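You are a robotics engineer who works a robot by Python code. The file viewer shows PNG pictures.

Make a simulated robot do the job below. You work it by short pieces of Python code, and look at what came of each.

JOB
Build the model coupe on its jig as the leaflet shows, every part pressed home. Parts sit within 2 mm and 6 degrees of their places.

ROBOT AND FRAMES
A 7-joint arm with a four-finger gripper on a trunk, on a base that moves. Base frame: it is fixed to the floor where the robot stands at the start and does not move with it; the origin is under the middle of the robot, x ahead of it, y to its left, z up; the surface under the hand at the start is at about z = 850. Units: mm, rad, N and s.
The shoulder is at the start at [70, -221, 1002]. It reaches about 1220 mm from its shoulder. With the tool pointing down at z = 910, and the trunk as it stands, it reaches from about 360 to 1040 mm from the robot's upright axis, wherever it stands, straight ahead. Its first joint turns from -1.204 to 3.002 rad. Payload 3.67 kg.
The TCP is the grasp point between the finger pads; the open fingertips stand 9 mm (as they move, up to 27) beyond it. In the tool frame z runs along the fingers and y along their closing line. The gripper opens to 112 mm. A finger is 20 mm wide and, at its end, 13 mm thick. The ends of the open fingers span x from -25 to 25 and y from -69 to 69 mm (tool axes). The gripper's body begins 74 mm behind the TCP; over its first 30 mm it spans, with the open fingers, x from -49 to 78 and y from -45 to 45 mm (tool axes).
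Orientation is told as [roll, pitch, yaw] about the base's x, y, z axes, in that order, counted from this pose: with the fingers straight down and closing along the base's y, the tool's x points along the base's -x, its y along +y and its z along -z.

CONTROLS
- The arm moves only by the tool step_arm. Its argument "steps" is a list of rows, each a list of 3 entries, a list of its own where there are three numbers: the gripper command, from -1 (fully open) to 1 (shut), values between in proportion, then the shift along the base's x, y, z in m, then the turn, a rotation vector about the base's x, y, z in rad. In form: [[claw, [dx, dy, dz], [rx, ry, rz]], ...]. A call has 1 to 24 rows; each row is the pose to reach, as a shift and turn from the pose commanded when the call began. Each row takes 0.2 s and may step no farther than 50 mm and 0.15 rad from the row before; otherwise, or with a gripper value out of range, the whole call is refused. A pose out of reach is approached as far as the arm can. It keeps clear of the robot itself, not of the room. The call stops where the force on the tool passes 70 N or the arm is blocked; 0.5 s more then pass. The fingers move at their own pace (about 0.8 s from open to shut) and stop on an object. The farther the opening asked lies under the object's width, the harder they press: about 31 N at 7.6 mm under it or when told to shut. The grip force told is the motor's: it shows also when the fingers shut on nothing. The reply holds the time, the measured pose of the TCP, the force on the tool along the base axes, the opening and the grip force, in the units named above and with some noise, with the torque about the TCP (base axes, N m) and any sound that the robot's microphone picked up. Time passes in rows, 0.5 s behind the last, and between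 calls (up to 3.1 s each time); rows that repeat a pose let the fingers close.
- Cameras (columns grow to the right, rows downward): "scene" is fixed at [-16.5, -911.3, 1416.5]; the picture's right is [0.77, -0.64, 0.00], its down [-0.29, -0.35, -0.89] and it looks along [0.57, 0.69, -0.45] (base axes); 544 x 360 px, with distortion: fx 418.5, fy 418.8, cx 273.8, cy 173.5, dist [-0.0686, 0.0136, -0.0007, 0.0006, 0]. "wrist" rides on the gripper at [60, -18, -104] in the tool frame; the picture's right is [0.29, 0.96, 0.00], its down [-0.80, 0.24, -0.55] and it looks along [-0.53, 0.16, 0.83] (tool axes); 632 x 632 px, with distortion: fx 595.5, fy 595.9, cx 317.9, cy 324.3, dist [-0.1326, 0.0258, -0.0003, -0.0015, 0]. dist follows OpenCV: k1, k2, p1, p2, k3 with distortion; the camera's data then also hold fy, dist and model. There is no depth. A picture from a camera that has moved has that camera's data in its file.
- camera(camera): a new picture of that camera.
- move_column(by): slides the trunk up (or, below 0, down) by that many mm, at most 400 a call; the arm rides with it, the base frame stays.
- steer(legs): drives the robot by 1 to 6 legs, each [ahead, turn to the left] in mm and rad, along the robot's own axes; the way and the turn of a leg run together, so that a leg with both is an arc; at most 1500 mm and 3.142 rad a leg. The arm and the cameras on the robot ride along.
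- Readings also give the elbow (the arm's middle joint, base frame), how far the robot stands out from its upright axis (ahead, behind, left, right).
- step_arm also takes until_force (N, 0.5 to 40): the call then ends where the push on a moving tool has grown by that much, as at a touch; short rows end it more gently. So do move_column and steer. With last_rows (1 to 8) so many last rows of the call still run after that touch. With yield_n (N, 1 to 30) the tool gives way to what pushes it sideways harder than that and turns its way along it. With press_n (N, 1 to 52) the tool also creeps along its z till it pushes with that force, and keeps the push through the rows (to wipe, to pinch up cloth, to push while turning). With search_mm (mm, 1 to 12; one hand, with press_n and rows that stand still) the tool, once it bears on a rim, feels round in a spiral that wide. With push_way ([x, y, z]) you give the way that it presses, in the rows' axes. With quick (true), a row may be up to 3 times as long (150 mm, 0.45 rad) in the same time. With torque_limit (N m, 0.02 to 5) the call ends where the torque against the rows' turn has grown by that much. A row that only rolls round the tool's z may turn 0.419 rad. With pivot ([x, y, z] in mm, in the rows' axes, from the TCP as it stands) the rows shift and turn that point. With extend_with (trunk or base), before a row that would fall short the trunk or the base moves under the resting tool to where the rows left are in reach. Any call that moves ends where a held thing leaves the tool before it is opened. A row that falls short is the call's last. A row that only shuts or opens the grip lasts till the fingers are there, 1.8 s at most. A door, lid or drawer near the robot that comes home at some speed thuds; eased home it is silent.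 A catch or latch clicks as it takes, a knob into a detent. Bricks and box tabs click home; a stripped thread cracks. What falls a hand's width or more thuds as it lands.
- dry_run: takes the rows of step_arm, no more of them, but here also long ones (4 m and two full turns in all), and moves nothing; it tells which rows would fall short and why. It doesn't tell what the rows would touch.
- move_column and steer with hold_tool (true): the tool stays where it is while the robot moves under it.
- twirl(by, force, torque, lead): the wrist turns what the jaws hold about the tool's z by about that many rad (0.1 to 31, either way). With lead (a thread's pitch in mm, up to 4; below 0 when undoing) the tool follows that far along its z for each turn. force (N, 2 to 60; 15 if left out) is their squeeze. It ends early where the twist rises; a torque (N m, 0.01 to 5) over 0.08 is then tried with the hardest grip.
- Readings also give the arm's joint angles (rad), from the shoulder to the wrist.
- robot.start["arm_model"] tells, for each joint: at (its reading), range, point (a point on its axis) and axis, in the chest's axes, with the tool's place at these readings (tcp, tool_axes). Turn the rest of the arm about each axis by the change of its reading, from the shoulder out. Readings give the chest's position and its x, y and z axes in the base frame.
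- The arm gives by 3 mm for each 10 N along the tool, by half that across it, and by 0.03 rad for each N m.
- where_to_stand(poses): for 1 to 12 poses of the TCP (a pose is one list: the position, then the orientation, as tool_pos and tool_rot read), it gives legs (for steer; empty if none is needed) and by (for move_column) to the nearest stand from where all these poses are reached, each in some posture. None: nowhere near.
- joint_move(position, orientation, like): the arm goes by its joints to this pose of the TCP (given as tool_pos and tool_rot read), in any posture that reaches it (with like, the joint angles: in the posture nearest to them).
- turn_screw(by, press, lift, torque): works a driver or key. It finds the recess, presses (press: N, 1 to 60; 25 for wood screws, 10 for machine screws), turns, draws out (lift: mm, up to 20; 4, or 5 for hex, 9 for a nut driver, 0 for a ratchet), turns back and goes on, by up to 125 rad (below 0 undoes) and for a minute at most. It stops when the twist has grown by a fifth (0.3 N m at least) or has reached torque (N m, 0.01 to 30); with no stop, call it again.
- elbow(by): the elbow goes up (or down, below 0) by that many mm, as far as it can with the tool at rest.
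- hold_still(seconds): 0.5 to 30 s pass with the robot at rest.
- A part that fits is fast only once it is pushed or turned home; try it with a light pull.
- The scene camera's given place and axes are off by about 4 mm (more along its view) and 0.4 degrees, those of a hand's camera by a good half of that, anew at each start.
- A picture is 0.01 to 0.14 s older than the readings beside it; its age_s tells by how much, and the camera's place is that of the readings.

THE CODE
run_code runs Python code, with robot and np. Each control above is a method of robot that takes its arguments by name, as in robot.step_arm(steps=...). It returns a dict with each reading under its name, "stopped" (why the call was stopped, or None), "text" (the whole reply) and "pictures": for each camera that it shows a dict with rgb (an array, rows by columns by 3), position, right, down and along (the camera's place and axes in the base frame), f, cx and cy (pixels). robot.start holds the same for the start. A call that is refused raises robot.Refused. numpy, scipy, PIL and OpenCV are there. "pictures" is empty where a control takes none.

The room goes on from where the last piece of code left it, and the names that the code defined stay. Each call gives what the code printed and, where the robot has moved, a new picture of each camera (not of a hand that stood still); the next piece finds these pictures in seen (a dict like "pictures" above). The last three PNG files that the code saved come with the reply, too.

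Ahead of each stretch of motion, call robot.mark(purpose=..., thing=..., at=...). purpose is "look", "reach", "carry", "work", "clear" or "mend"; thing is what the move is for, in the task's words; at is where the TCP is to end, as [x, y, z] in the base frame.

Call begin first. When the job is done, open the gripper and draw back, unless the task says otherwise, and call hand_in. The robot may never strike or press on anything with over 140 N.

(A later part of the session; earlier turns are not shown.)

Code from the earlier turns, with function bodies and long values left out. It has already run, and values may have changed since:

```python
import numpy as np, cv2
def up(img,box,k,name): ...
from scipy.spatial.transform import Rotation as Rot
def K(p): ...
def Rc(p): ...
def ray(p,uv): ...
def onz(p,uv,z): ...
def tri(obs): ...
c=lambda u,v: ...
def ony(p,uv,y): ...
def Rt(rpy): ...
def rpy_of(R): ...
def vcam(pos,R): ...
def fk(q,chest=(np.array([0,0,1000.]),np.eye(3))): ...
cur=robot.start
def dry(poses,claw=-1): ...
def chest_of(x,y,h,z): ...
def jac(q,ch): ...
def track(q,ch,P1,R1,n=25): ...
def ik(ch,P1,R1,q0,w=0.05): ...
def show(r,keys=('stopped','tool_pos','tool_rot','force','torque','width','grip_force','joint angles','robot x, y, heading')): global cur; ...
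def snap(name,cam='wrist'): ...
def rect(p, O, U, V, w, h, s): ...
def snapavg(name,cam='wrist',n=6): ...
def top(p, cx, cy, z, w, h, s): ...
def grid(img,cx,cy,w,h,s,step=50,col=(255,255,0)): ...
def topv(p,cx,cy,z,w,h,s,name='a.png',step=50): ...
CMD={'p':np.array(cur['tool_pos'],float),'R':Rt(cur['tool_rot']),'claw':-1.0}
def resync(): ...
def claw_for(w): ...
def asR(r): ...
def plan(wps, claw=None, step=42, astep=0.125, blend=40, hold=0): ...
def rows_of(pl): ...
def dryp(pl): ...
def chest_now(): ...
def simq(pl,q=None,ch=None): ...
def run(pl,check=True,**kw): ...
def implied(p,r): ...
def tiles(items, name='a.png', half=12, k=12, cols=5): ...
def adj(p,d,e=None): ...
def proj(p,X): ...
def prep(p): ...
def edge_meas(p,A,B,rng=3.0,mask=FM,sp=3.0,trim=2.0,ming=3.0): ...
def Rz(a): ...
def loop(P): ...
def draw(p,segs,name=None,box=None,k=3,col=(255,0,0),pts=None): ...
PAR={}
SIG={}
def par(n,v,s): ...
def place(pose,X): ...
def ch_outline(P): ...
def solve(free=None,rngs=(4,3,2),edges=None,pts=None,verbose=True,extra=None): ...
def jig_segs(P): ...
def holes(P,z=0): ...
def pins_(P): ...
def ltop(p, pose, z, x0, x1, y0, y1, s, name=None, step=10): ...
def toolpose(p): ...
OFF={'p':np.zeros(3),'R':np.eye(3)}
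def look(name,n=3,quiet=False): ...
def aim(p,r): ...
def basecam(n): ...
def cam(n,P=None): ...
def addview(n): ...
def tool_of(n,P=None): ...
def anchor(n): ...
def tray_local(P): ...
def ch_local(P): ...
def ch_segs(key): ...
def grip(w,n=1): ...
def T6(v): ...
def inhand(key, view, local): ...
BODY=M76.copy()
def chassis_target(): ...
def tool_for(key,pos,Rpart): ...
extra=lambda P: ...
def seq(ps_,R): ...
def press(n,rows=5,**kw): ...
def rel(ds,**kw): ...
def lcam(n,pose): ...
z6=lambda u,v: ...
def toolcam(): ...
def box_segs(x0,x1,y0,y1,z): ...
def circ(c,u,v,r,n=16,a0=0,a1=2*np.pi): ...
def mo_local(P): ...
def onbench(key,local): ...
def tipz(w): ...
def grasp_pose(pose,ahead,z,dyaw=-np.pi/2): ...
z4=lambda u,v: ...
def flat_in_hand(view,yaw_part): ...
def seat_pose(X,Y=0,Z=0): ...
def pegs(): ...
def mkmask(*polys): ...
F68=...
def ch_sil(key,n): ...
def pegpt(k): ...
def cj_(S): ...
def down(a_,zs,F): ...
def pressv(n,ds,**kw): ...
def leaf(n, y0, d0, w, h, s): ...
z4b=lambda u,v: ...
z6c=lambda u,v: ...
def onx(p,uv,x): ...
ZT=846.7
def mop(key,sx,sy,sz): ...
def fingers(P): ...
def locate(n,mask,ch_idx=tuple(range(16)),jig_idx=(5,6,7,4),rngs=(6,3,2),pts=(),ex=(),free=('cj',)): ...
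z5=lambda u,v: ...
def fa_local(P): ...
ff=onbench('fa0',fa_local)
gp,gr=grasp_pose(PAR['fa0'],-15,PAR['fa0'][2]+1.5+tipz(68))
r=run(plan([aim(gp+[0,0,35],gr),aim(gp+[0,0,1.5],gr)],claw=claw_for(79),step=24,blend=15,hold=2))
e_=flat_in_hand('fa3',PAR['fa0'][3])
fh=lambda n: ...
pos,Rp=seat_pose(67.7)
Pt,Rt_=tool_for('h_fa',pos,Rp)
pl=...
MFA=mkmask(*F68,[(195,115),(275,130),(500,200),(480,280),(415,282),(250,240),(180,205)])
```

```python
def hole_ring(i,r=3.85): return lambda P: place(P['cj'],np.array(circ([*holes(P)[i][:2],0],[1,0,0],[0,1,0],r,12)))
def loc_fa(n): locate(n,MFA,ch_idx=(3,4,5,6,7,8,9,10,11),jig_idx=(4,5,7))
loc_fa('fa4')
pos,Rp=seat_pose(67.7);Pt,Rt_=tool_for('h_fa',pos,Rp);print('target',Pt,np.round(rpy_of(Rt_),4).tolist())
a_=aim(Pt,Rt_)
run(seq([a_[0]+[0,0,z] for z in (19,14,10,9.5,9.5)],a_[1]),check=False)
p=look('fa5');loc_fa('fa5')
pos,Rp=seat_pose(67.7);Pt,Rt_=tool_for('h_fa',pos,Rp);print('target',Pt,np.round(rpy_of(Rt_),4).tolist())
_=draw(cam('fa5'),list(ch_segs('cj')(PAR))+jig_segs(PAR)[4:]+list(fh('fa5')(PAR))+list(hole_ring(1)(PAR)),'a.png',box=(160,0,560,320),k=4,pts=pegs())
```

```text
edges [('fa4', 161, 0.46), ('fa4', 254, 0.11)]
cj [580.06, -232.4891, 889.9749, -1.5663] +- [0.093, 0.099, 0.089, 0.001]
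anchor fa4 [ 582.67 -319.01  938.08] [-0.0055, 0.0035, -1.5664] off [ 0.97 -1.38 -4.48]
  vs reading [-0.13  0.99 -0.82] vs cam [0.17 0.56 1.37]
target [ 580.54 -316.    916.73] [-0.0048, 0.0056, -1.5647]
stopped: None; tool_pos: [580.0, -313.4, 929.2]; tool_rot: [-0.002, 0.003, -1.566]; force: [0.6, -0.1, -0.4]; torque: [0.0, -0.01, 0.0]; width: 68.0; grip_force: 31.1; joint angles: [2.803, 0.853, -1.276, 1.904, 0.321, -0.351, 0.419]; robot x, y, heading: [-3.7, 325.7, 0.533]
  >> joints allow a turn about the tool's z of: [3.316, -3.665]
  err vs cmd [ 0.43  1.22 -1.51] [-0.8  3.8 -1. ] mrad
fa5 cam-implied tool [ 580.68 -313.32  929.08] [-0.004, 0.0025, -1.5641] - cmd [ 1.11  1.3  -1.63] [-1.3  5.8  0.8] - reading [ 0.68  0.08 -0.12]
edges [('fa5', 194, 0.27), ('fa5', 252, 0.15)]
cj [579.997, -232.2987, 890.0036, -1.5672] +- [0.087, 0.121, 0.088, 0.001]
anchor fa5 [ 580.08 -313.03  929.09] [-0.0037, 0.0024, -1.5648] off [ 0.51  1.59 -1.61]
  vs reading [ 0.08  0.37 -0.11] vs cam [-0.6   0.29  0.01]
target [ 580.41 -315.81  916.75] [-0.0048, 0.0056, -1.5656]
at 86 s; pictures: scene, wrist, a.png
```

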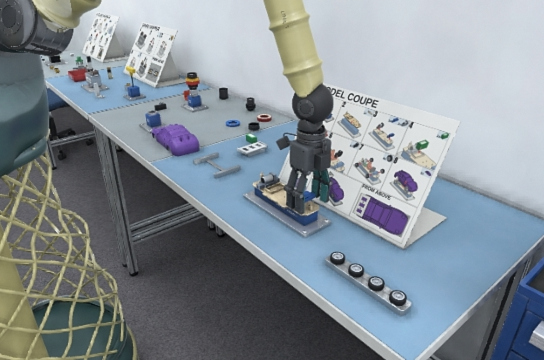

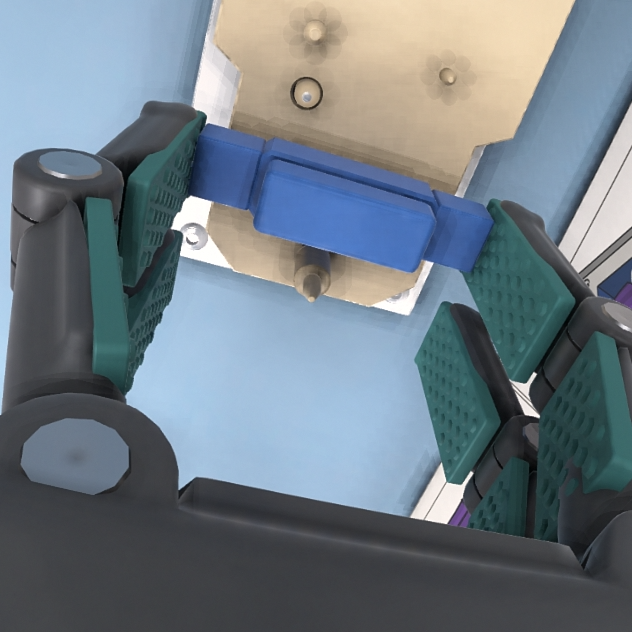

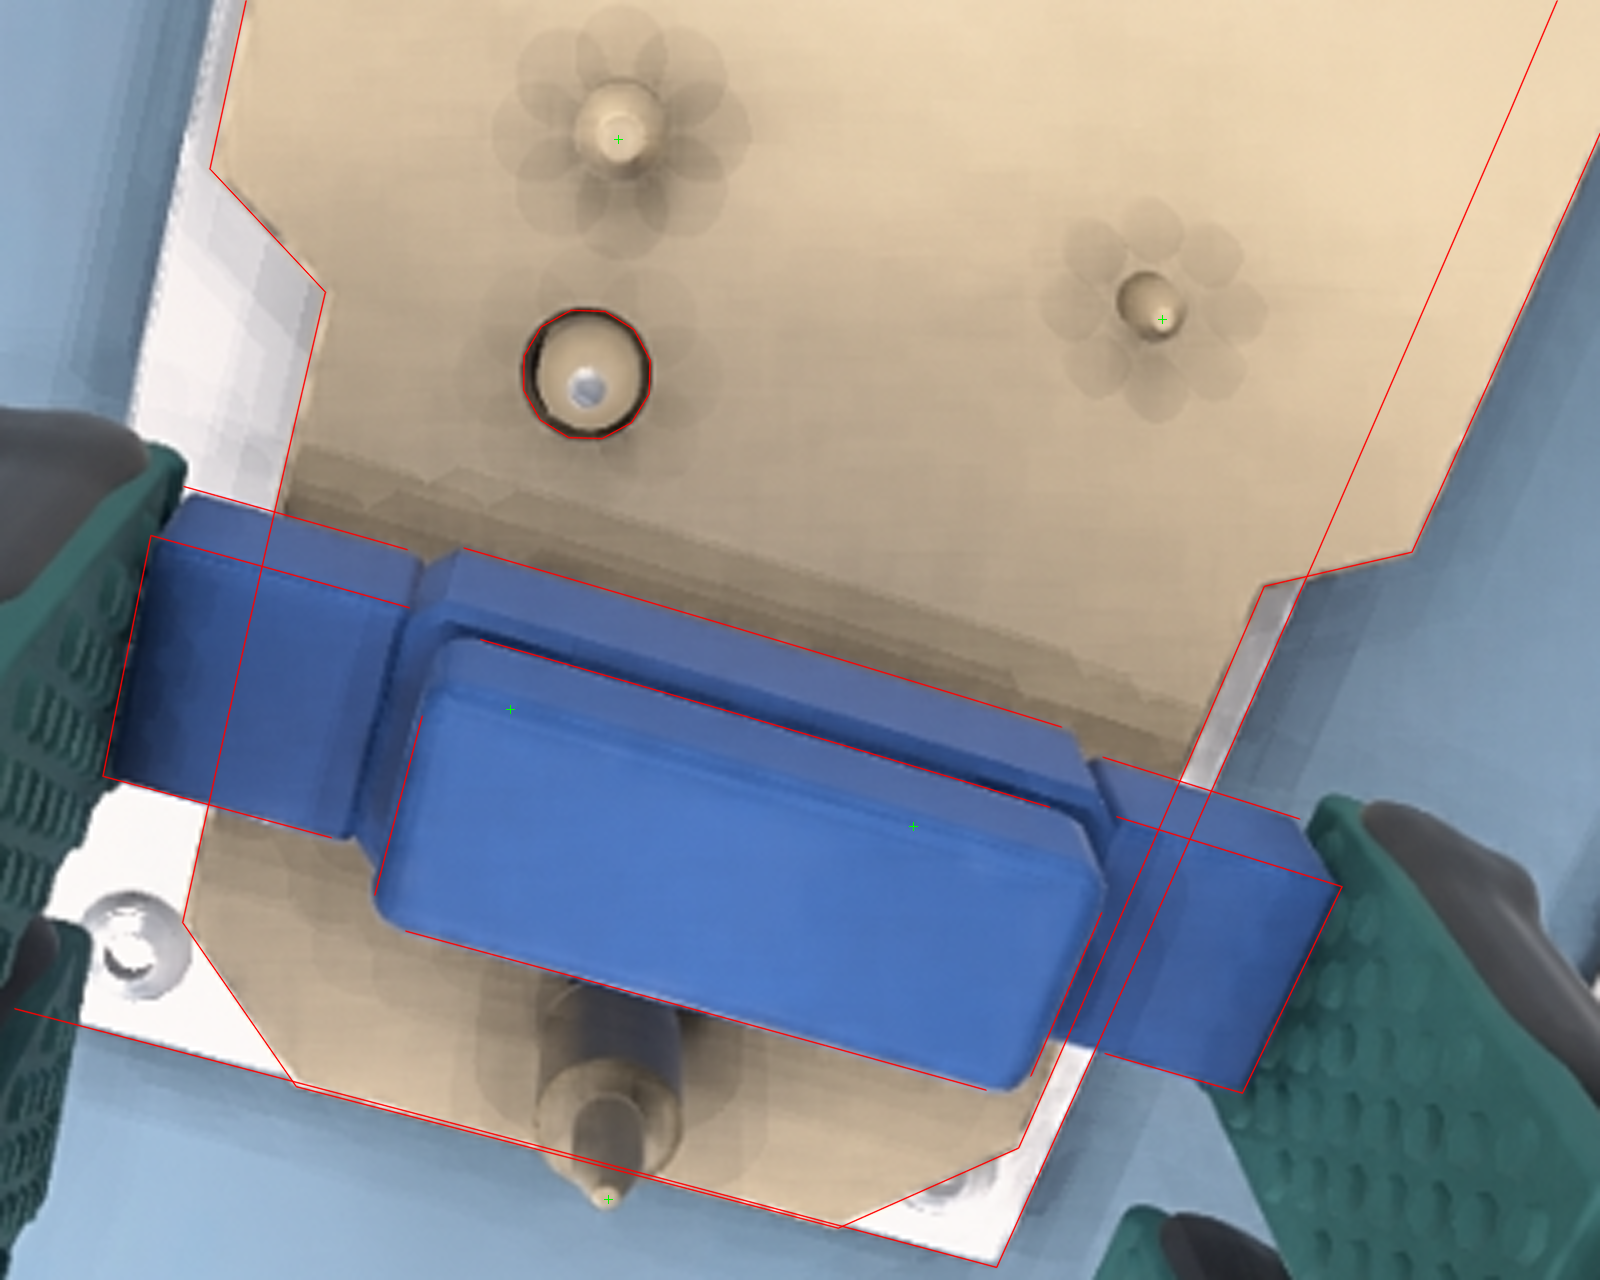

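```python
robot.mark(purpose='work',thing='front axle',at=Pt.round(1).tolist())
a_=aim(Pt,Rt_);print(a_[0]-CMD['p'])
r=down(a_,(11.5,10.5,9.5,8.5,7,5.5,4,2.5,1,-1,-3),6)
p=look('fa6');loc_fa('fa6')
pos,Rp=seat_pose(67.7);Pt,Rt_=tool_for('h_fa',pos,Rp);print('target',Pt,np.round(rpy_of(Rt_),4).tolist())
_=draw(cam('fa6'),list(ch_segs('cj')(PAR))+list(fh('fa6')(PAR))+list(hole_ring(1)(PAR)),'a.png',box=(160,0,560,340),k=3,pts=pegs())
```

```text
[  0.33  -2.79 -12.34]
stopped: stopped in row 11: the force on the tool changed by as much as was asked; the commanded pose now lies on the row's line, as far along as the tool got; tool_pos: [579.1, -315.6, 917.5]; tool_rot: [-0.003, 0.009, -1.566]; force: [0.9, 1.9, 2.2]; torque: [-0.05, -0.02, -0.05]; width: 68.0; grip_force: 30.5; joint angles: [2.765, 0.881, -1.262, 1.871, 0.384, -0.365, 0.365]; robot x, y, heading: [-3.7, 325.7, 0.533]
  >> joints allow a turn about the tool's z of: [3.316, -3.665] | heard: snap | stopped in row 11: the force on the tool changed by as much as was asked; the commanded pose now lies on the row's line, as far along as the tool got
fa6 cam-implied tool [ 579.64 -315.58  917.76] [-0.0048, 0.0058, -1.565] - cmd [-0.26  1.83 -1.35] [-1.2  5.5  0.8] - reading [0.54 0.02 0.26]
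edges [('fa6', 213, 0.29), ('fa6', 153, 0.12)]
cj [579.8648, -232.4213, 889.9716, -1.5698] +- [0.113, 0.107, 0.096, 0.001]
anchor fa6 [ 579.91 -315.69  917.82] [-0.0039, 0.0063, -1.5651] off [ 0.01  1.72 -1.3 ]
  vs reading [ 0.81 -0.09  0.32] vs cam [ 0.27 -0.11  0.05]
target [ 580.06 -315.94  916.72] [-0.0048, 0.0056, -1.5682]
at 89 s; pictures: scene, wrist, a.png
```

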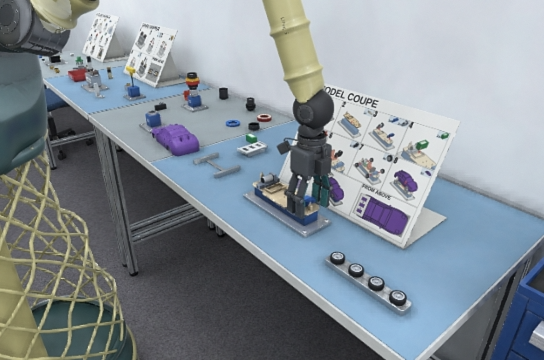

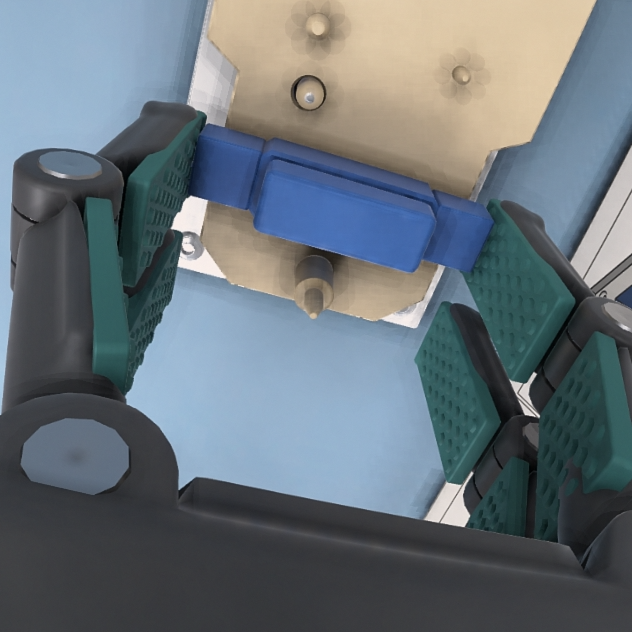

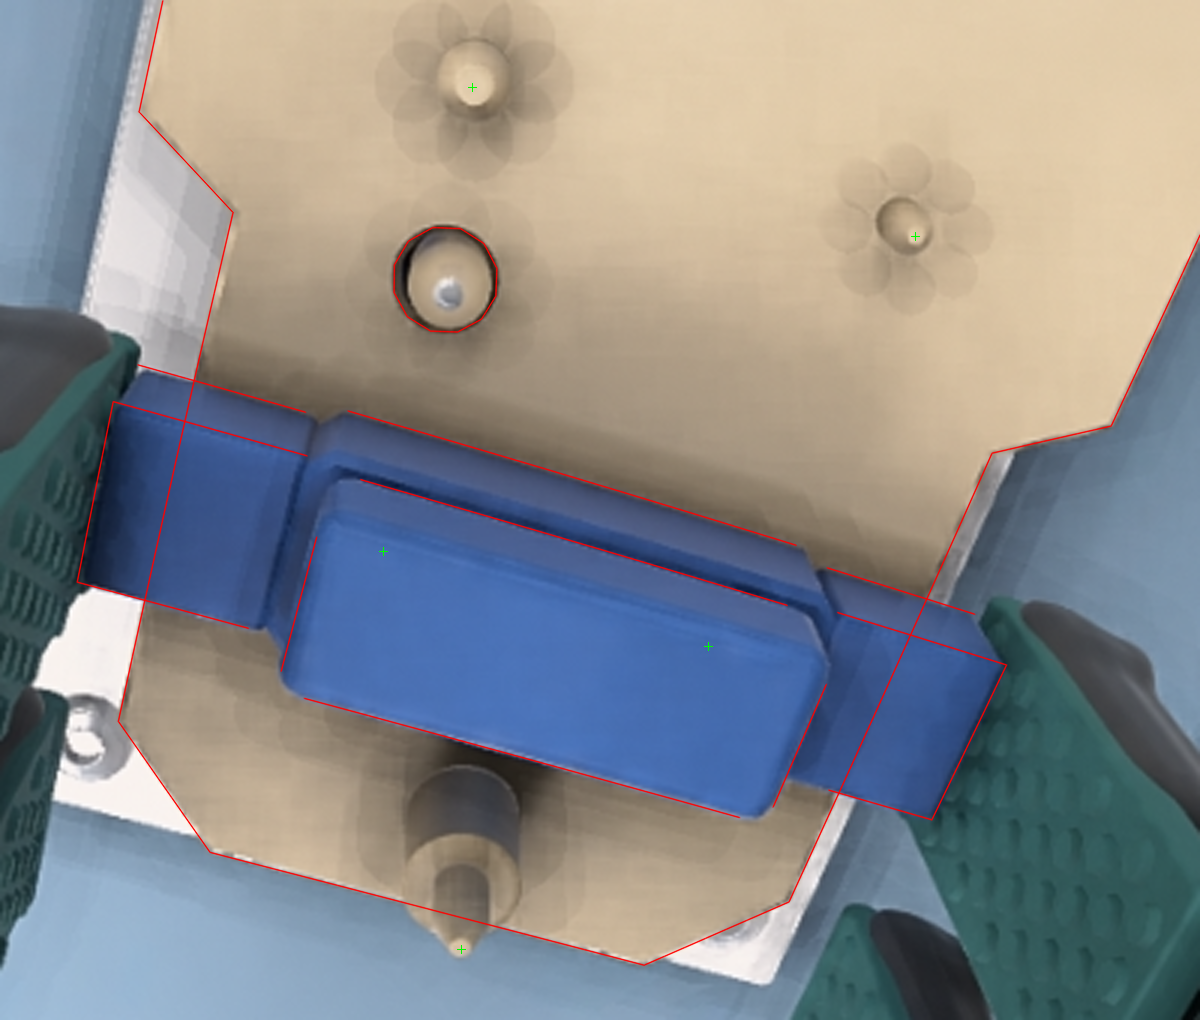

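```python
r=pressv(15,[[0,0,0]]*5)
p=look('fa7');loc_fa('fa7')
r=rel([[0,0,z] for z in (3,5.5,7.5,8,8)])
p2=look('fa8')
def shift(a,b,box):
    x0,y0,x1,y1=box;g=lambda p:cv2.cvtColor(p['rgb'][y0:y1,x0:x1],cv2.COLOR_RGB2GRAY).astype(np.float32)
    A,B=g(a),g(b);w=cv2.createHanningWindow(A.shape[::-1],cv2.CV_32F);return np.round(cv2.phaseCorrelate((A-A.mean())/A.std(),(B-B.mean())/B.std(),w)[0],2)
print('part',shift(p,p2,(230,120,450,280)),'chassis post',shift(p,p2,(280,255,350,330)),'notch',shift(p,p2,(470,110,550,170)),'plate',shift(p,p2,(385,290,445,350)))
tiles([('7',p,(308,93)),('8',p2,(308,93))],half=24,k=10,cols=2)
```

```text
stopped: None; tool_pos: [579.1, -315.7, 917.3]; tool_rot: [-0.003, 0.011, -1.566]; force: [0.7, 1.5, 17.3]; torque: [0.28, 0.01, -0.06]; width: 68.0; grip_force: 30.7; joint angles: [2.756, 0.899, -1.258, 1.845, 0.38, -0.386, 0.367]; robot x, y, heading: [-3.7, 325.7, 0.533]
  >> mean force: [1.78, 0.61, 11.5] | joints allow a turn about the tool's z of: [3.316, -3.665]
fa7 cam-implied tool [ 580.21 -316.05  917.18] [-0.0046, 0.0108, -1.5641] - cmd [ 0.31  1.36 -1.42] [3.7 5.4 1.7] - reading [ 1.11 -0.35 -0.12]
edges [('fa7', 214, 0.29), ('fa7', 183, 0.17)]
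cj [579.8533, -232.052, 889.9374, -1.5693] +- [0.114, 0.135, 0.096, 0.001]
anchor fa7 [ 579.93 -315.44  917.64] [-0.0039, 0.0104, -1.565] off [ 0.03  1.97 -0.96]
  vs reading [0.83 0.26 0.34] vs cam [-0.29  0.61  0.46]
stopped: None; tool_pos: [579.2, -315.9, 917.4]; tool_rot: [-0.004, 0.01, -1.566]; force: [1.0, 3.9, 0.4]; torque: [0.09, -0.04, -0.01]; width: 68.0; grip_force: 31.0; joint angles: [2.759, 0.89, -1.262, 1.855, 0.382, -0.379, 0.365]; robot x, y, heading: [-3.7, 325.7, 0.533]
  >> joints allow a turn about the tool's z of: [3.316, -3.665]
fa8 cam-implied tool [ 580.37 -316.35  917.28] [-0.0052, 0.0088, -1.5637] - cmd [ 0.47  1.06 -9.32] [1.8 5.9 2.1] - reading [ 1.17 -0.45 -0.12]
part [ 0.48 -0.02] chassis post [-0.09  0.43] notch [-0.08 -0.1 ] plate [-0.36 -0.63]
at 91 s; pictures: scene, wrist, a.png
```

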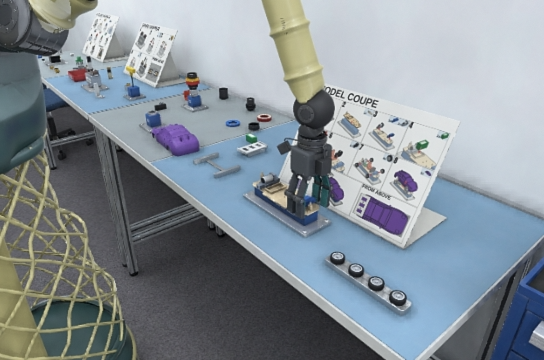

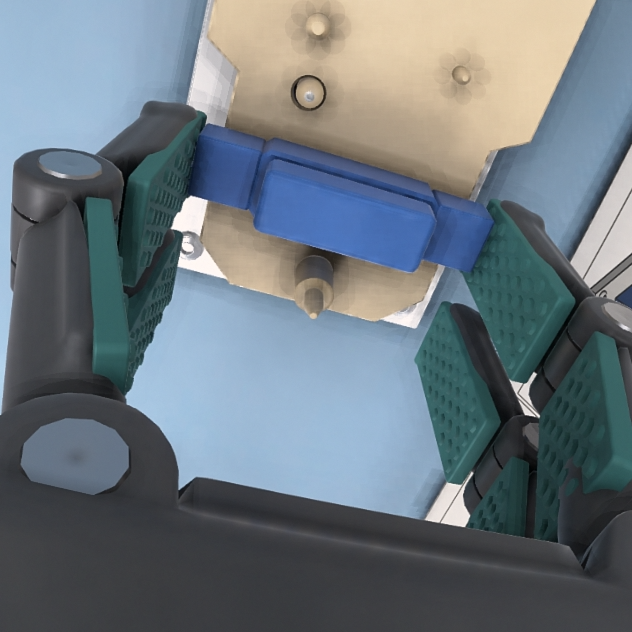

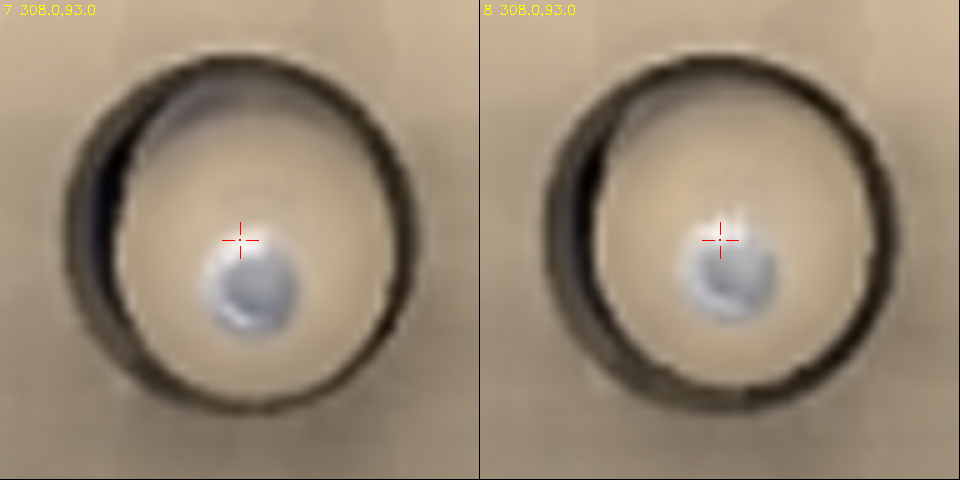

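```python
r=rel([[0,0,z] for z in (1.5,3,3)])
p2=look('fa8')
print('part',shift(p,p2,(230,120,450,280)),'chassis post',shift(p,p2,(280,255,350,330)),'notch',shift(p,p2,(470,110,550,170)),'plate',shift(p,p2,(385,290,445,350)))
tiles([('7',p,(308,93)),('8',p2,(308,93)),('7',p,(314,300)),('8',p2,(314,300))],half=24,k=8,cols=4)
```

```text
stopped: None; tool_pos: [580.9, -316.4, 920.9]; tool_rot: [-0.005, 0.007, -1.565]; force: [0.9, 4.8, -3.4]; torque: [-0.05, -0.03, 0.0]; width: 68.0; grip_force: 30.3; joint angles: [2.765, 0.88, -1.264, 1.869, 0.384, -0.37, 0.363]; robot x, y, heading: [-3.7, 325.7, 0.533]
  >> joints allow a turn about the tool's z of: [3.316, -3.665]
fa8 cam-implied tool [ 578.97 -315.05  920.2 ] [-0.0068, 0.0064, -1.5662] - cmd [-0.93  2.36 -9.4 ] [-0.6  7.5 -0.4] - reading [-1.93  1.35 -0.7 ]
part [ 0.71 -0.28] chassis post [0.13 0.55] notch [-1.37 -0.16] plate [-1.11 -4.47]
at 92 s; pictures: scene, wrist, a.png
```

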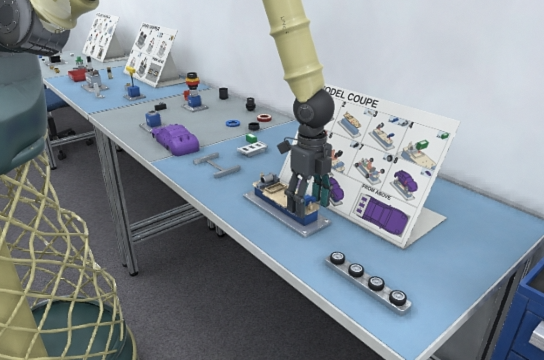

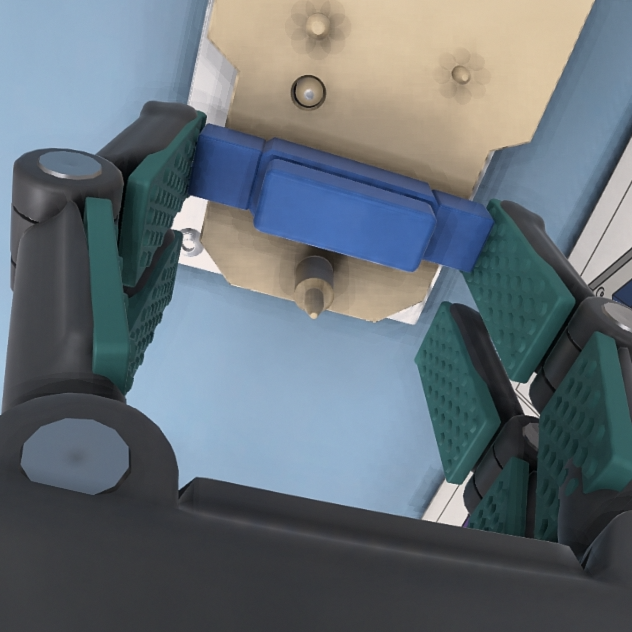

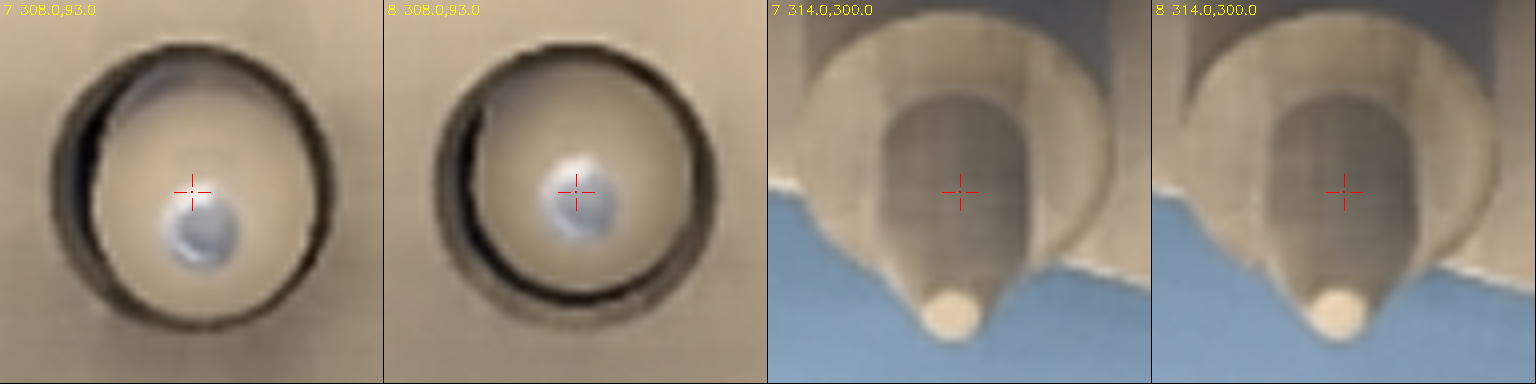

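```python
robot.mark(purpose='clear',thing='front axle',at=[582,-300,985])
r=rel([[0,1,-2],[0,1.5,-4]])
grip(82);resync()
robot.mark(purpose='reach',thing='battery',at=[765,182,945])
pl=plan([(CMD['p']+[0,5,70],CMD['R']),([630,-20,1000],[0,0,-0.8]),([765,178,950],[0,0,0])],claw=claw_for(66),step=45,blend=50,hold=3)
pl=[(claw_for(82),b,c_) if i<2 else (a,b,c_) for i,(a,b,c_) in enumerate(pl)];print(len(pl))
run(pl)
p=look('ba1')
up(p['rgb'],(170,100,470,330),5,'a.png')
```

```text
stopped: None; tool_pos: [580.6, -316.3, 916.6]; tool_rot: [-0.006, 0.009, -1.567]; force: [-0.8, -0.4, 0.9]; torque: [0.14, -0.03, 0.03]; width: 68.0; grip_force: 30.8; joint angles: [2.765, 0.88, -1.262, 1.874, 0.384, -0.367, 0.361]; robot x, y, heading: [-3.7, 325.7, 0.532]
  >> joints allow a turn about the tool's z of: [3.316, -3.665]
stopped: None; tool_pos: [581.0, -314.7, 919.1]; tool_rot: [-0.006, 0.009, -1.567]; force: [0.8, -0.1, 0.5]; torque: [-0.03, 0.0, 0.05]; width: 81.6; grip_force: 0.0; joint angles: [2.772, 0.869, -1.265, 1.888, 0.387, -0.36, 0.36]; robot x, y, heading: [-3.7, 325.7, 0.533]
  >> mean force: [-0.21, -0.1, 0.26] | joints allow a turn about the tool's z of: [3.316, -3.665]
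19
stopped: None; tool_pos: [761.8, 177.0, 949.5]; tool_rot: [0.002, 0.004, -0.001]; force: [0.2, 0.1, 0.3]; torque: [0.0, 0.0, 0.03]; width: 65.6; grip_force: 0.1; joint angles: [2.367, 0.387, -0.368, 1.991, 0.003, -0.304, 0.005]; robot x, y, heading: [-3.7, 325.7, 0.533]
  >> mean force: [0.14, 0.05, -0.02] | joints allow a turn about the tool's z of: [4.014, -4.014]
  err vs cmd [-3.2 -1.  -0.5] [ 2.  4. -1.] mrad
ba1 cam-implied tool [761.71 176.25 947.34] [0.0008, 0.0028, -0.0006] - cmd [-3.29 -1.75 -2.66] [ 0.8  2.8 -0.6] - reading [-0.09 -0.75 -2.16]
at 99 s; pictures: scene, wrist, a.png
```

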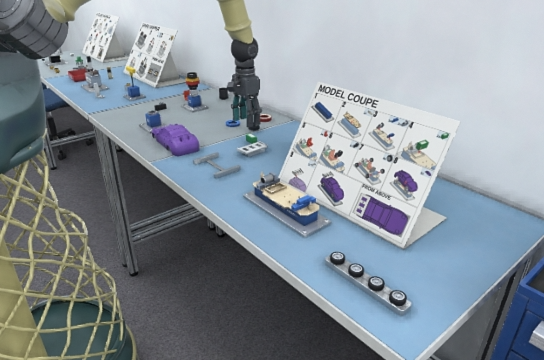

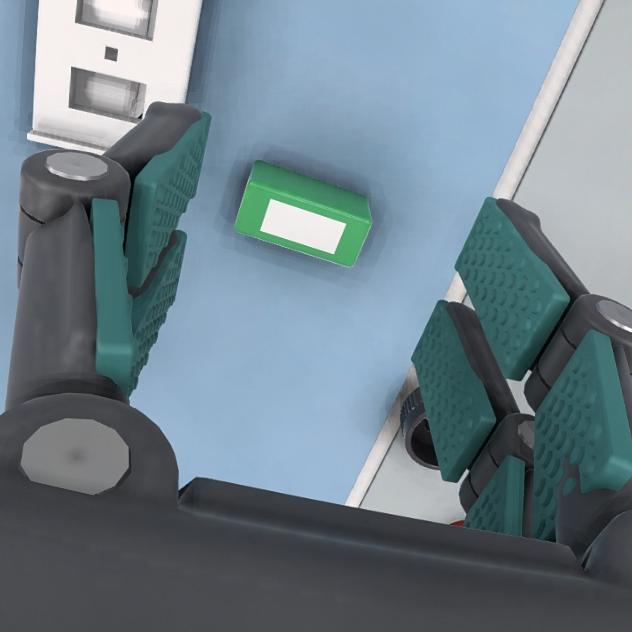

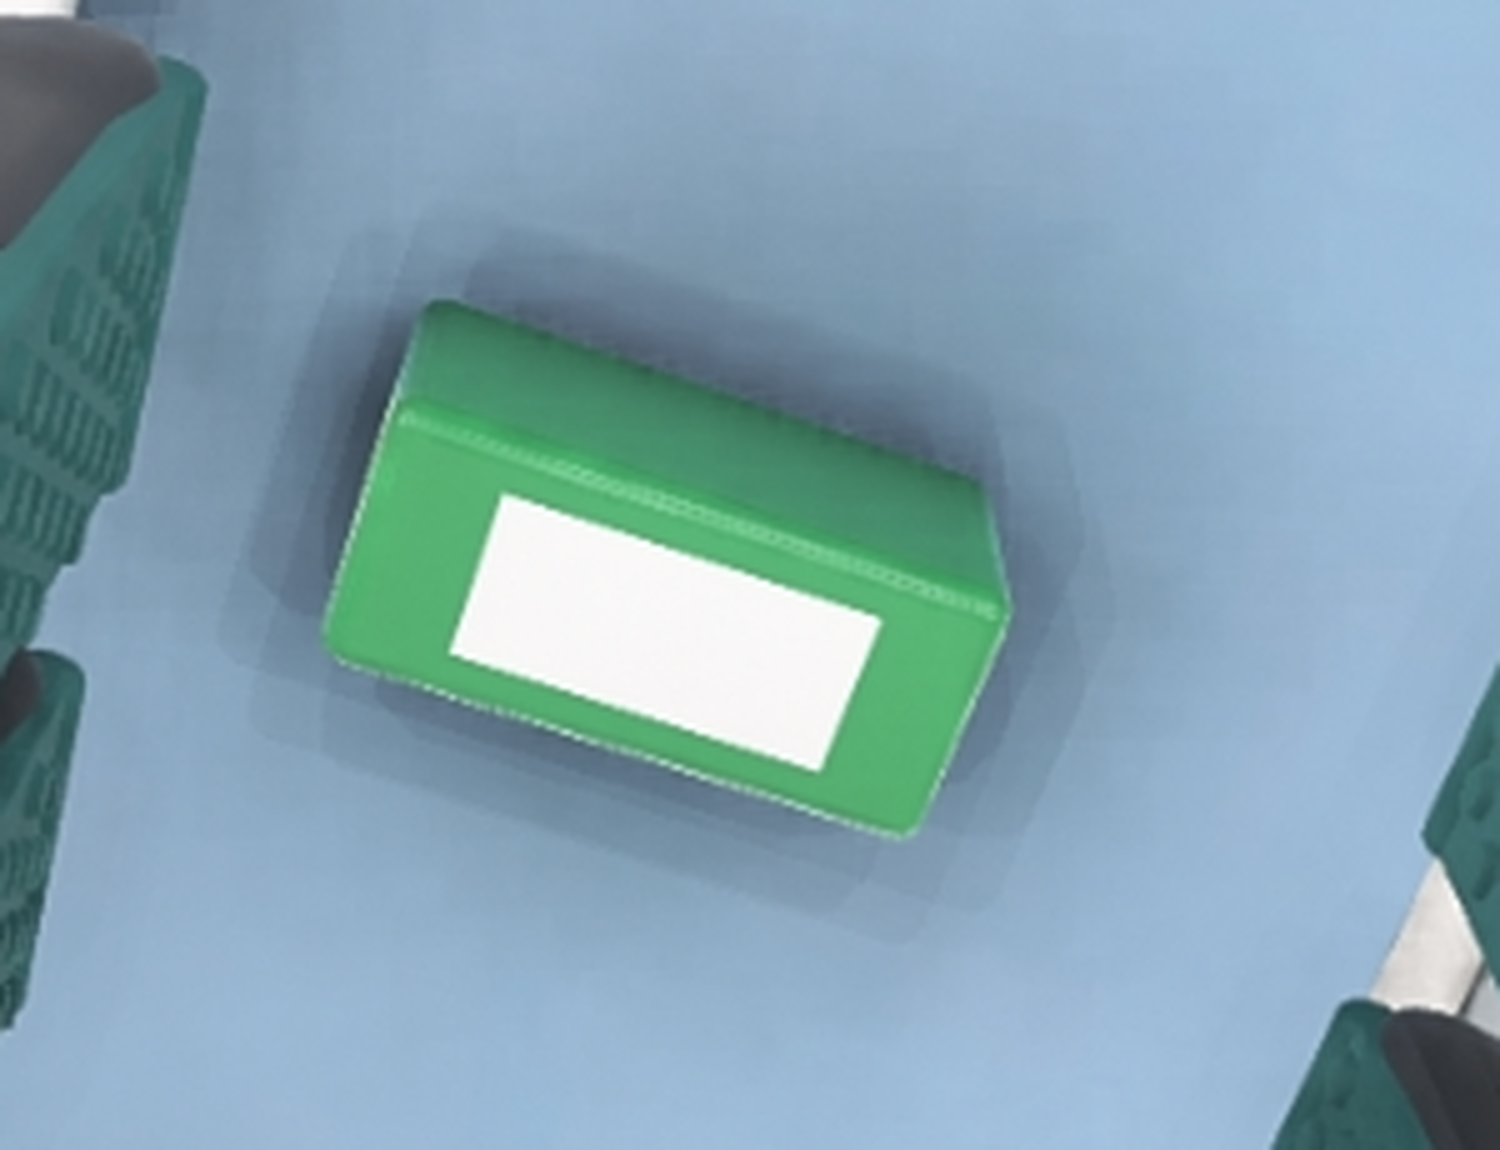

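```python
z5=lambda u,v:np.array([170+(u+.5)/5-.5,100+(v+.5)/5-.5])
c_=cam('ba1');A=onz(c_,z5(428,296),ZT);B=onz(c_,z5(984,482),ZT);print(A,B,np.linalg.norm(A-B))
for h in (20,22,24): print(h,[onz(c_,z5(*uv),ZT+h)[:2].round(1).tolist() for uv in [(402,397),(1012,603),(320,652),(912,843),(503,493),(882,619),(820,772),(450,653)]])
par('bas',[22,10,22,13.3,6.2,0,0],[1,1,2,2,2,1,1])
def ba_local(P):
    L,w,h,a,b,ox,oy=P['bas'];A=lambda *a:np.array(a,float);c=0.5
    return [(A(-L,w-2,h-c),A(-L,-w+2,h-c)),(A(L,w-2,h-c),A(L,-w+2,h-c)),(A(-L+2,-w,h-c),A(L-2,-w,h-c)),(A(-L+2,w,c),A(L-2,w,c)),(A(L,w-.3,3),A(L,w-.3,h-3))]+box_segs(-a+ox,a+ox,-b+oy,b+oy,h)
yaw=np.arctan2(*(B-A)[1::-1]);par('ba0',[*((A+B)[:2]/2-10*np.array([-np.sin(yaw),np.cos(yaw)])),ZT,yaw],[3,3,.7,.05])
fb=onbench('ba0',ba_local)
lab=lambda i:(lambda P:fb(P)[5+i][0])
Qb=[('ba1',lab(0),z5(882,619),.3),('ba1',lab(1),z5(820,772),.3),('ba1',lab(2),z5(450,653),.3),('ba1',lab(3),z5(503,493),.3)]
SIG['bas'][5:]=0.02
solve(free=['ba0','bas','e_ba1'],rngs=(4,2),edges=[('ba1',fb,None,BODY)],pts=Qb)
_=draw(cam('ba1'),fb(PAR),'a.png',box=(220,140,390,280),k=7)
topv(cam('ba1'),745,135,868,150,150,6,'b.png',10)
```

```text
[769.71 155.   846.7 ] [771.79 197.7  846.7 ] 42.75048873506296
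20 [[770.1, 155.2], [772.6, 198.5], [789.6, 153.9], [792.2, 197.7], [774.8, 163.2], [776.3, 190.3], [788.7, 189.7], [787.1, 162.6]]
22 [[769.4, 155.2], [771.8, 198.0], [788.6, 154.0], [791.2, 197.3], [774.0, 163.1], [775.5, 190.0], [787.7, 189.4], [786.2, 162.5]]
24 [[768.6, 155.2], [771.1, 197.6], [787.7, 154.0], [790.2, 196.9], [773.2, 163.1], [774.7, 189.6], [786.8, 189.0], [785.3, 162.5]]
edges [('ba1', 178, 0.15)]
pts 0.27
ba0 [779.4083, 175.8727, 846.696, 1.5161] +- [0.658, 0.553, 0.694, 0.003]
bas [21.62, 9.02, 25.38, 13.2, 6.02, 0.03, 0.01] +- [0.106, 0.11, 0.348, 0.068, 0.044, 0.019, 0.02]
at 99 s; pictures: a.png, b.png
```

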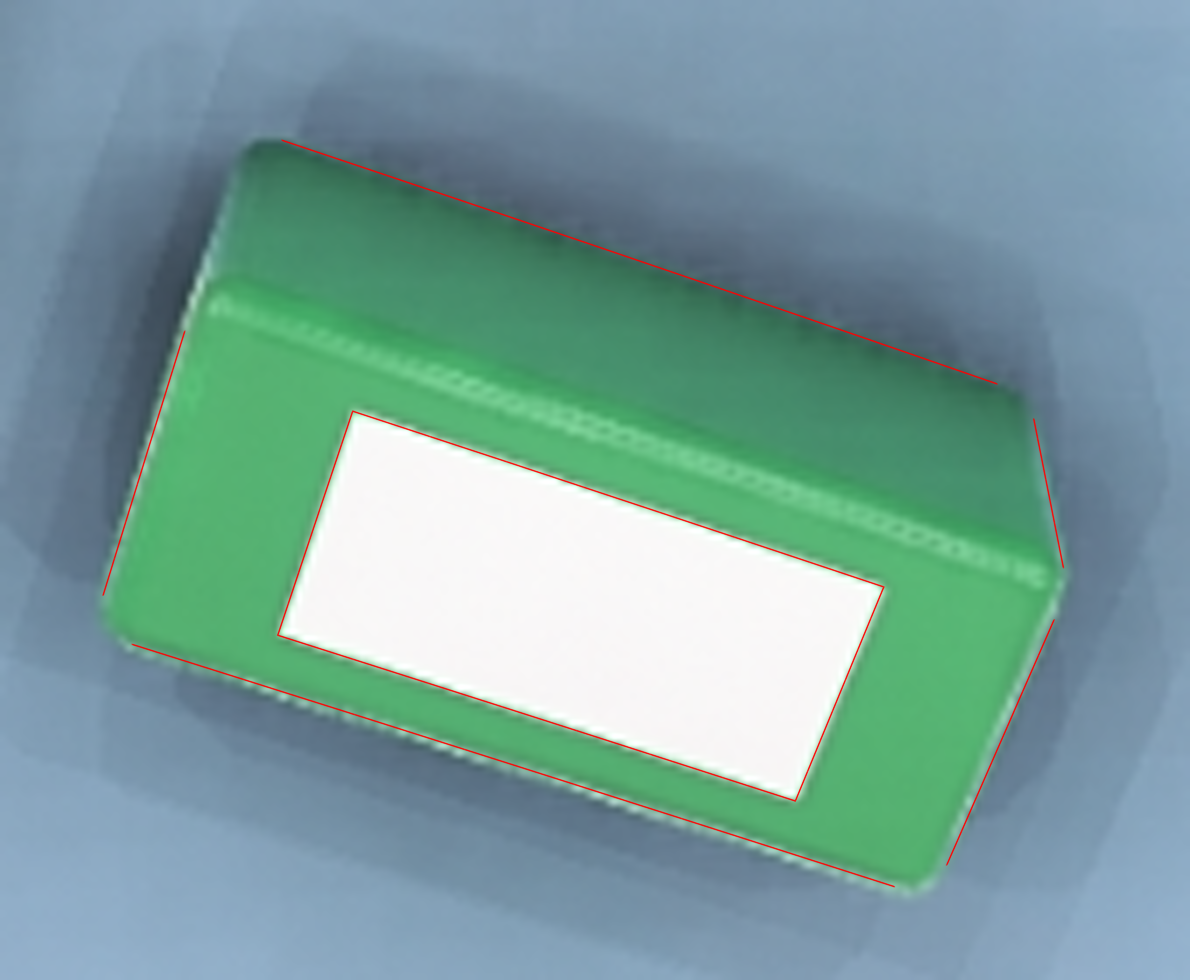

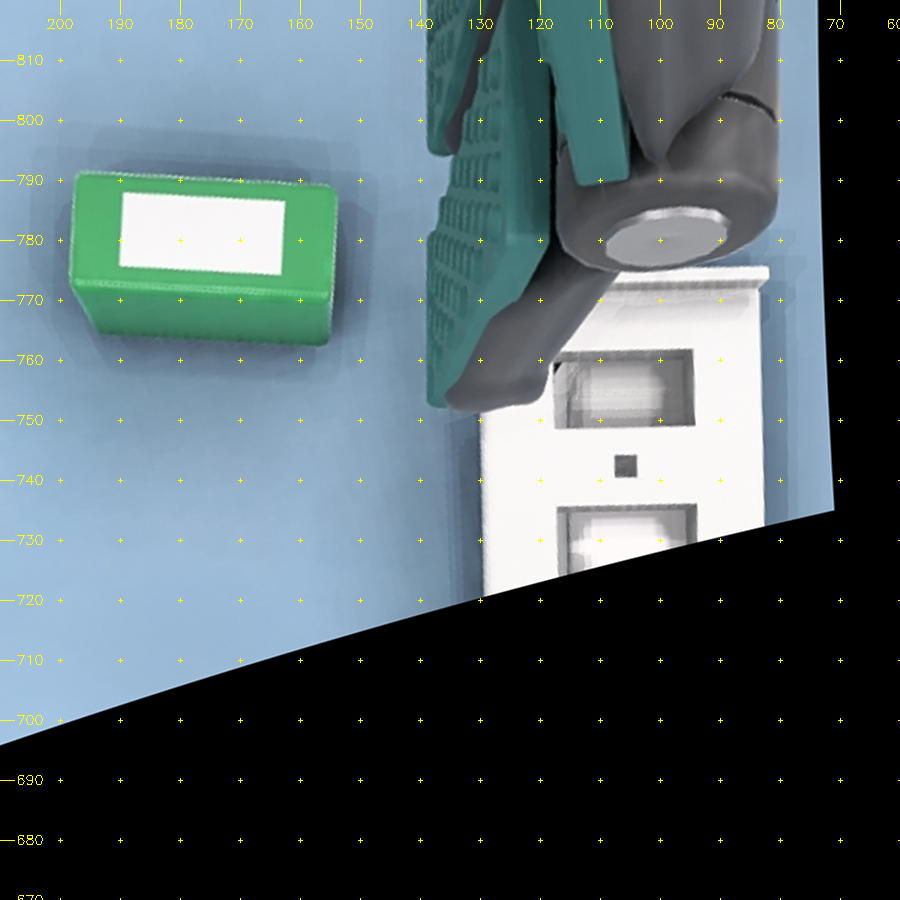

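```python
par('bas',[22,10,22.2,13.4,6.1,0,0],[.3,.3,.2,2,2,.3,.5])
def ba_local(P):
    L,w,h,a,b,ox,oy=P['bas'];A=lambda *a:np.array(a,float);c=0.9
    return [(A(-L,w-2,h-c),A(-L,-w+2,h-c)),(A(L,w-2,h-c),A(L,-w+2,h-c)),(A(-L+2,-w,h-c),A(L-2,-w,h-c)),(A(-L+2,w,c),A(L-2,w,c)),(A(L,w-.9,3),A(L,w-.9,h-3))]+box_segs(-a+ox,a+ox,-b+oy,b+oy,h+.3)
fb=onbench('ba0',ba_local)
solve(free=['ba0','bas','e_ba1'],rngs=(3,2),edges=[('ba1',fb,None,BODY)],pts=Qb)
anchor('ba1')
OFF['p']=np.array([-2.5,-1,-1.2])
gp,gr=grasp_pose(PAR['ba0'],0,PAR['ba0'][2]+12.3+tipz(44))
robot.mark(purpose='reach',thing='battery',at=gp.round(1).tolist())
r=run(plan([aim(gp+[0,0,30],gr),aim(gp,gr)],claw=claw_for(54),step=22,blend=15,hold=2))
p=look('ba2')
solve(free=['e_ba2'],rngs=(9,4,2),edges=[('ba2',fb,[2,3,5,6,7,8],BODY)],pts=[]);anchor('ba2');print(gp,gr,PAR['e_ba2'])
_=draw(cam('ba2'),fb(PAR),'a.png',box=(180,150,480,350),k=4)
```

```text
edges [('ba1', 181, 0.1)]
pts 0.1
ba0 [780.2254, 175.8751, 846.9338, 1.5159] +- [0.646, 0.556, 0.665, 0.003]
bas [21.93, 9.97, 22.41, 13.37, 6.1, 0.3, -0.19] +- [0.099, 0.086, 0.188, 0.067, 0.044, 0.057, 0.076]
anchor ba1 [761.81 176.84 948.85] [0.0016, 0.0033, -0.0008] off [-3.19 -1.16 -1.15]
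stopped: None; tool_pos: [782.1, 175.6, 885.3]; tool_rot: [0.005, -0.003, -0.05]; force: [0.8, 0.6, -0.2]; torque: [-0.03, -0.03, -0.02]; width: 53.4; grip_force: 0.1; joint angles: [2.234, 0.433, -0.319, 1.909, 0.028, -0.251, 0.026]; robot x, y, heading: [-3.7, 325.7, 0.533]
  >> mean force: [0.03, 0.24, -0.13] | joints allow a turn about the tool's z of: [4.014, -4.014]
  err vs cmd [-0.63 -1.28 -1.23] [6.5 0.  4.1] mrad
ba2 cam-implied tool [780.83 176.   884.35] [0.0032, -0.0048, -0.0495] - cmd [-1.9  -0.87 -2.19] [ 4.6 -1.6  4.6] - reading [-1.27  0.4  -0.95]
edges [('ba2', 210, 0.22)]
anchor ba2 [780.05 175.48 885.22] [0.0041, -0.003, -0.0498] off [-2.68 -1.39 -1.31]
[780.23 175.88 885.33] [0, 0, np.float64(-0.05487596888094792)] [ 0.17 -1.25 -1.09 -0.84 -0.24 -0.16]
at 101 s; pictures: scene, wrist, a.png
```

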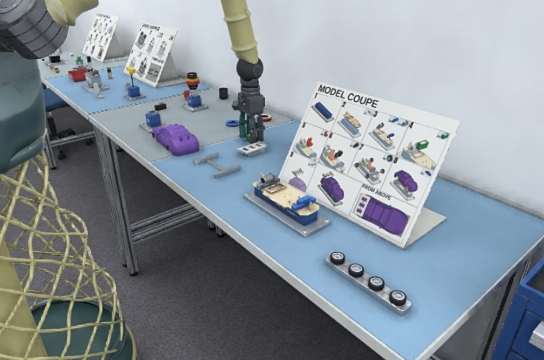

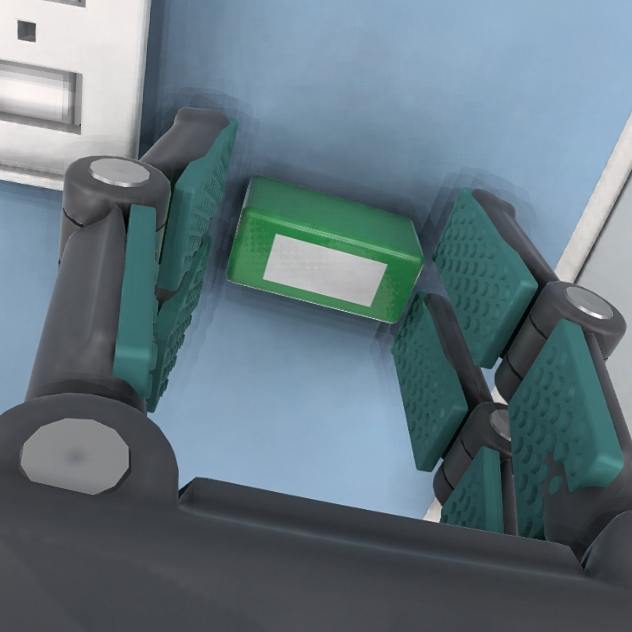

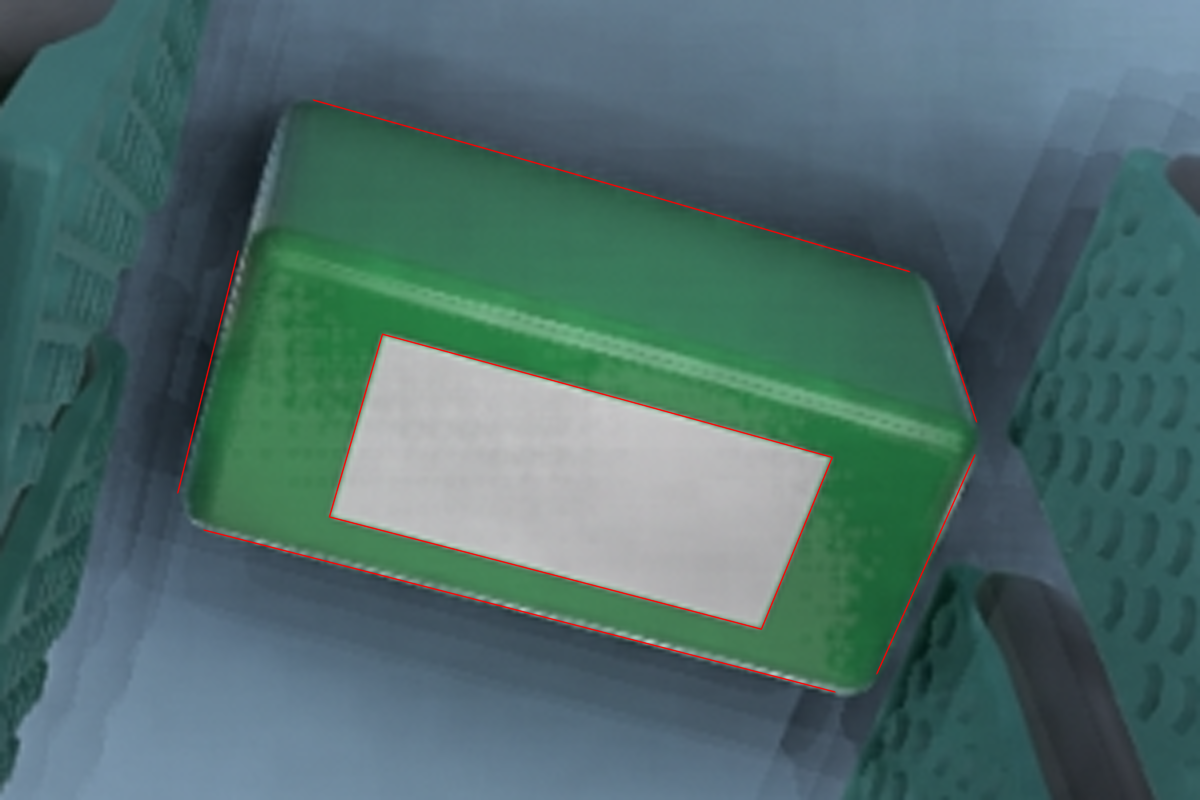

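```python
grip(33)
p=look('ba3')
PAR['bas'][5]=0.0
e_=flat_in_hand('ba3',PAR['ba0'][3])
par('h_ba',[0,0,-38.3,e_[0],e_[1],np.pi/2],[3,.3,1,.004,.004,.03])
fh=lambda n: inhand('h_ba',n,ba_local)
solve(free=['h_ba'],rngs=(8,4,2),edges=[('ba3',fh('ba3'),[2,3,5,6,7,8],BODY)],pts=[]);print(np.round(PAR['h_ba'],4).tolist())
pos,Rp=seat_pose(-36.4);Pt,Rt_=tool_for('h_ba',pos,Rp);print(Pt,np.round(rpy_of(Rt_),4).tolist())
OFF['p']=np.array([-2.0,0,-1.2]);OFF['R']=Rot.from_rotvec([0.002,0.003,0]).as_matrix()
robot.mark(purpose='carry',thing='battery',at=Pt.round(1).tolist())
pl=plan([(CMD['p']+[-5,0,75],CMD['R']),aim([625,-30,995],[0,0,-1.0]),aim(Pt+[0,10,62],Rt_),aim(Pt+[0,0,32],Rt_)],step=45,blend=35,hold=3);print(len(pl),[np.round(x[1]).tolist() for x in pl])
if abs(cur['width']-44)<1.5:
    run(pl)
    p=look('ba4')
    _=draw(cam('ba4'),list(ch_segs('cj')(PAR))+list(fh('ba4')(PAR)),'a.png',k=2,pts=pegs())
```

```text
stopped: None; tool_pos: [782.3, 175.6, 885.2]; tool_rot: [0.005, -0.001, -0.05]; force: [1.0, -0.7, 0.0]; torque: [0.03, 0.02, 0.0]; width: 44.1; grip_force: 30.1; joint angles: [2.234, 0.433, -0.319, 1.908, 0.028, -0.253, 0.024]; robot x, y, heading: [-3.7, 325.7, 0.533]
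  >> mean force: [-0.21, -0.04, 0.05] | joints allow a turn about the tool's z of: [4.014, -4.014]
ba3 cam-implied tool [780.95 176.04 884.21] [0.0035, -0.004, -0.0495] - cmd [-1.78 -0.84 -2.33] [ 4.9 -0.9  4.6] - reading [-1.35  0.44 -0.99]
edges [('ba3', 210, 0.19)]
h_ba [0.44, 0.15, -38.12, 0.0, 0.01, 1.57] +- [0.103, 0.093, 0.204, 0.003, 0.004, 0.003]
[0.4425, 0.1516, -38.1162, 0.0043, 0.0059, 1.5659]
[ 579.42 -195.05  928.05] [0.0058, -0.0043, -1.5645]
19 [[781.0, 177.0, 911.0], [776.0, 173.0, 950.0], [761.0, 154.0, 965.0], [742.0, 127.0, 970.0], [722.0, 101.0, 974.0], [703.0, 74.0, 979.0], [683.0, 47.0, 983.0], [664.0, 20.0, 988.0], [644.0, -7.0, 992.0], [627.0, -35.0, 995.0], [616.0, -68.0, 995.0], [606.0, -101.0, 994.0], [596.0, -135.0, 993.0], [586.0, -169.0, 992.0], [581.0, -189.0, 978.0], [581.0, -195.0, 961.0], [581.0, -195.0, 961.0], [581.0, -195.0, 961.0], [581.0, -195.0, 961.0]]
stopped: None; tool_pos: [579.0, -196.1, 961.6]; tool_rot: [0.007, -0.008, -1.564]; force: [-0.1, 0.3, -0.3]; torque: [-0.01, -0.02, -0.01]; width: 44.1; grip_force: 30.3; joint angles: [2.735, 0.712, -1.138, 2.103, 0.447, -0.253, 0.417]; robot x, y, heading: [-3.7, 325.7, 0.532]
  >> mean force: [-0.04, -0.27, -0.51] | joints allow a turn about the tool's z of: [3.316, -4.189]
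  err vs cmd [-2.42 -1.05  0.35] [-1.7  1.8  0.5] mrad
ba4 cam-implied tool [ 579.16 -194.29  960.74] [0.0083, -0.0081, -1.5627] - cmd [-2.26  0.76 -0.51] [-1.7  0.6  1.8] - reading [ 0.16  1.81 -0.86]
at 106 s; pictures: scene, wrist, a.png
```

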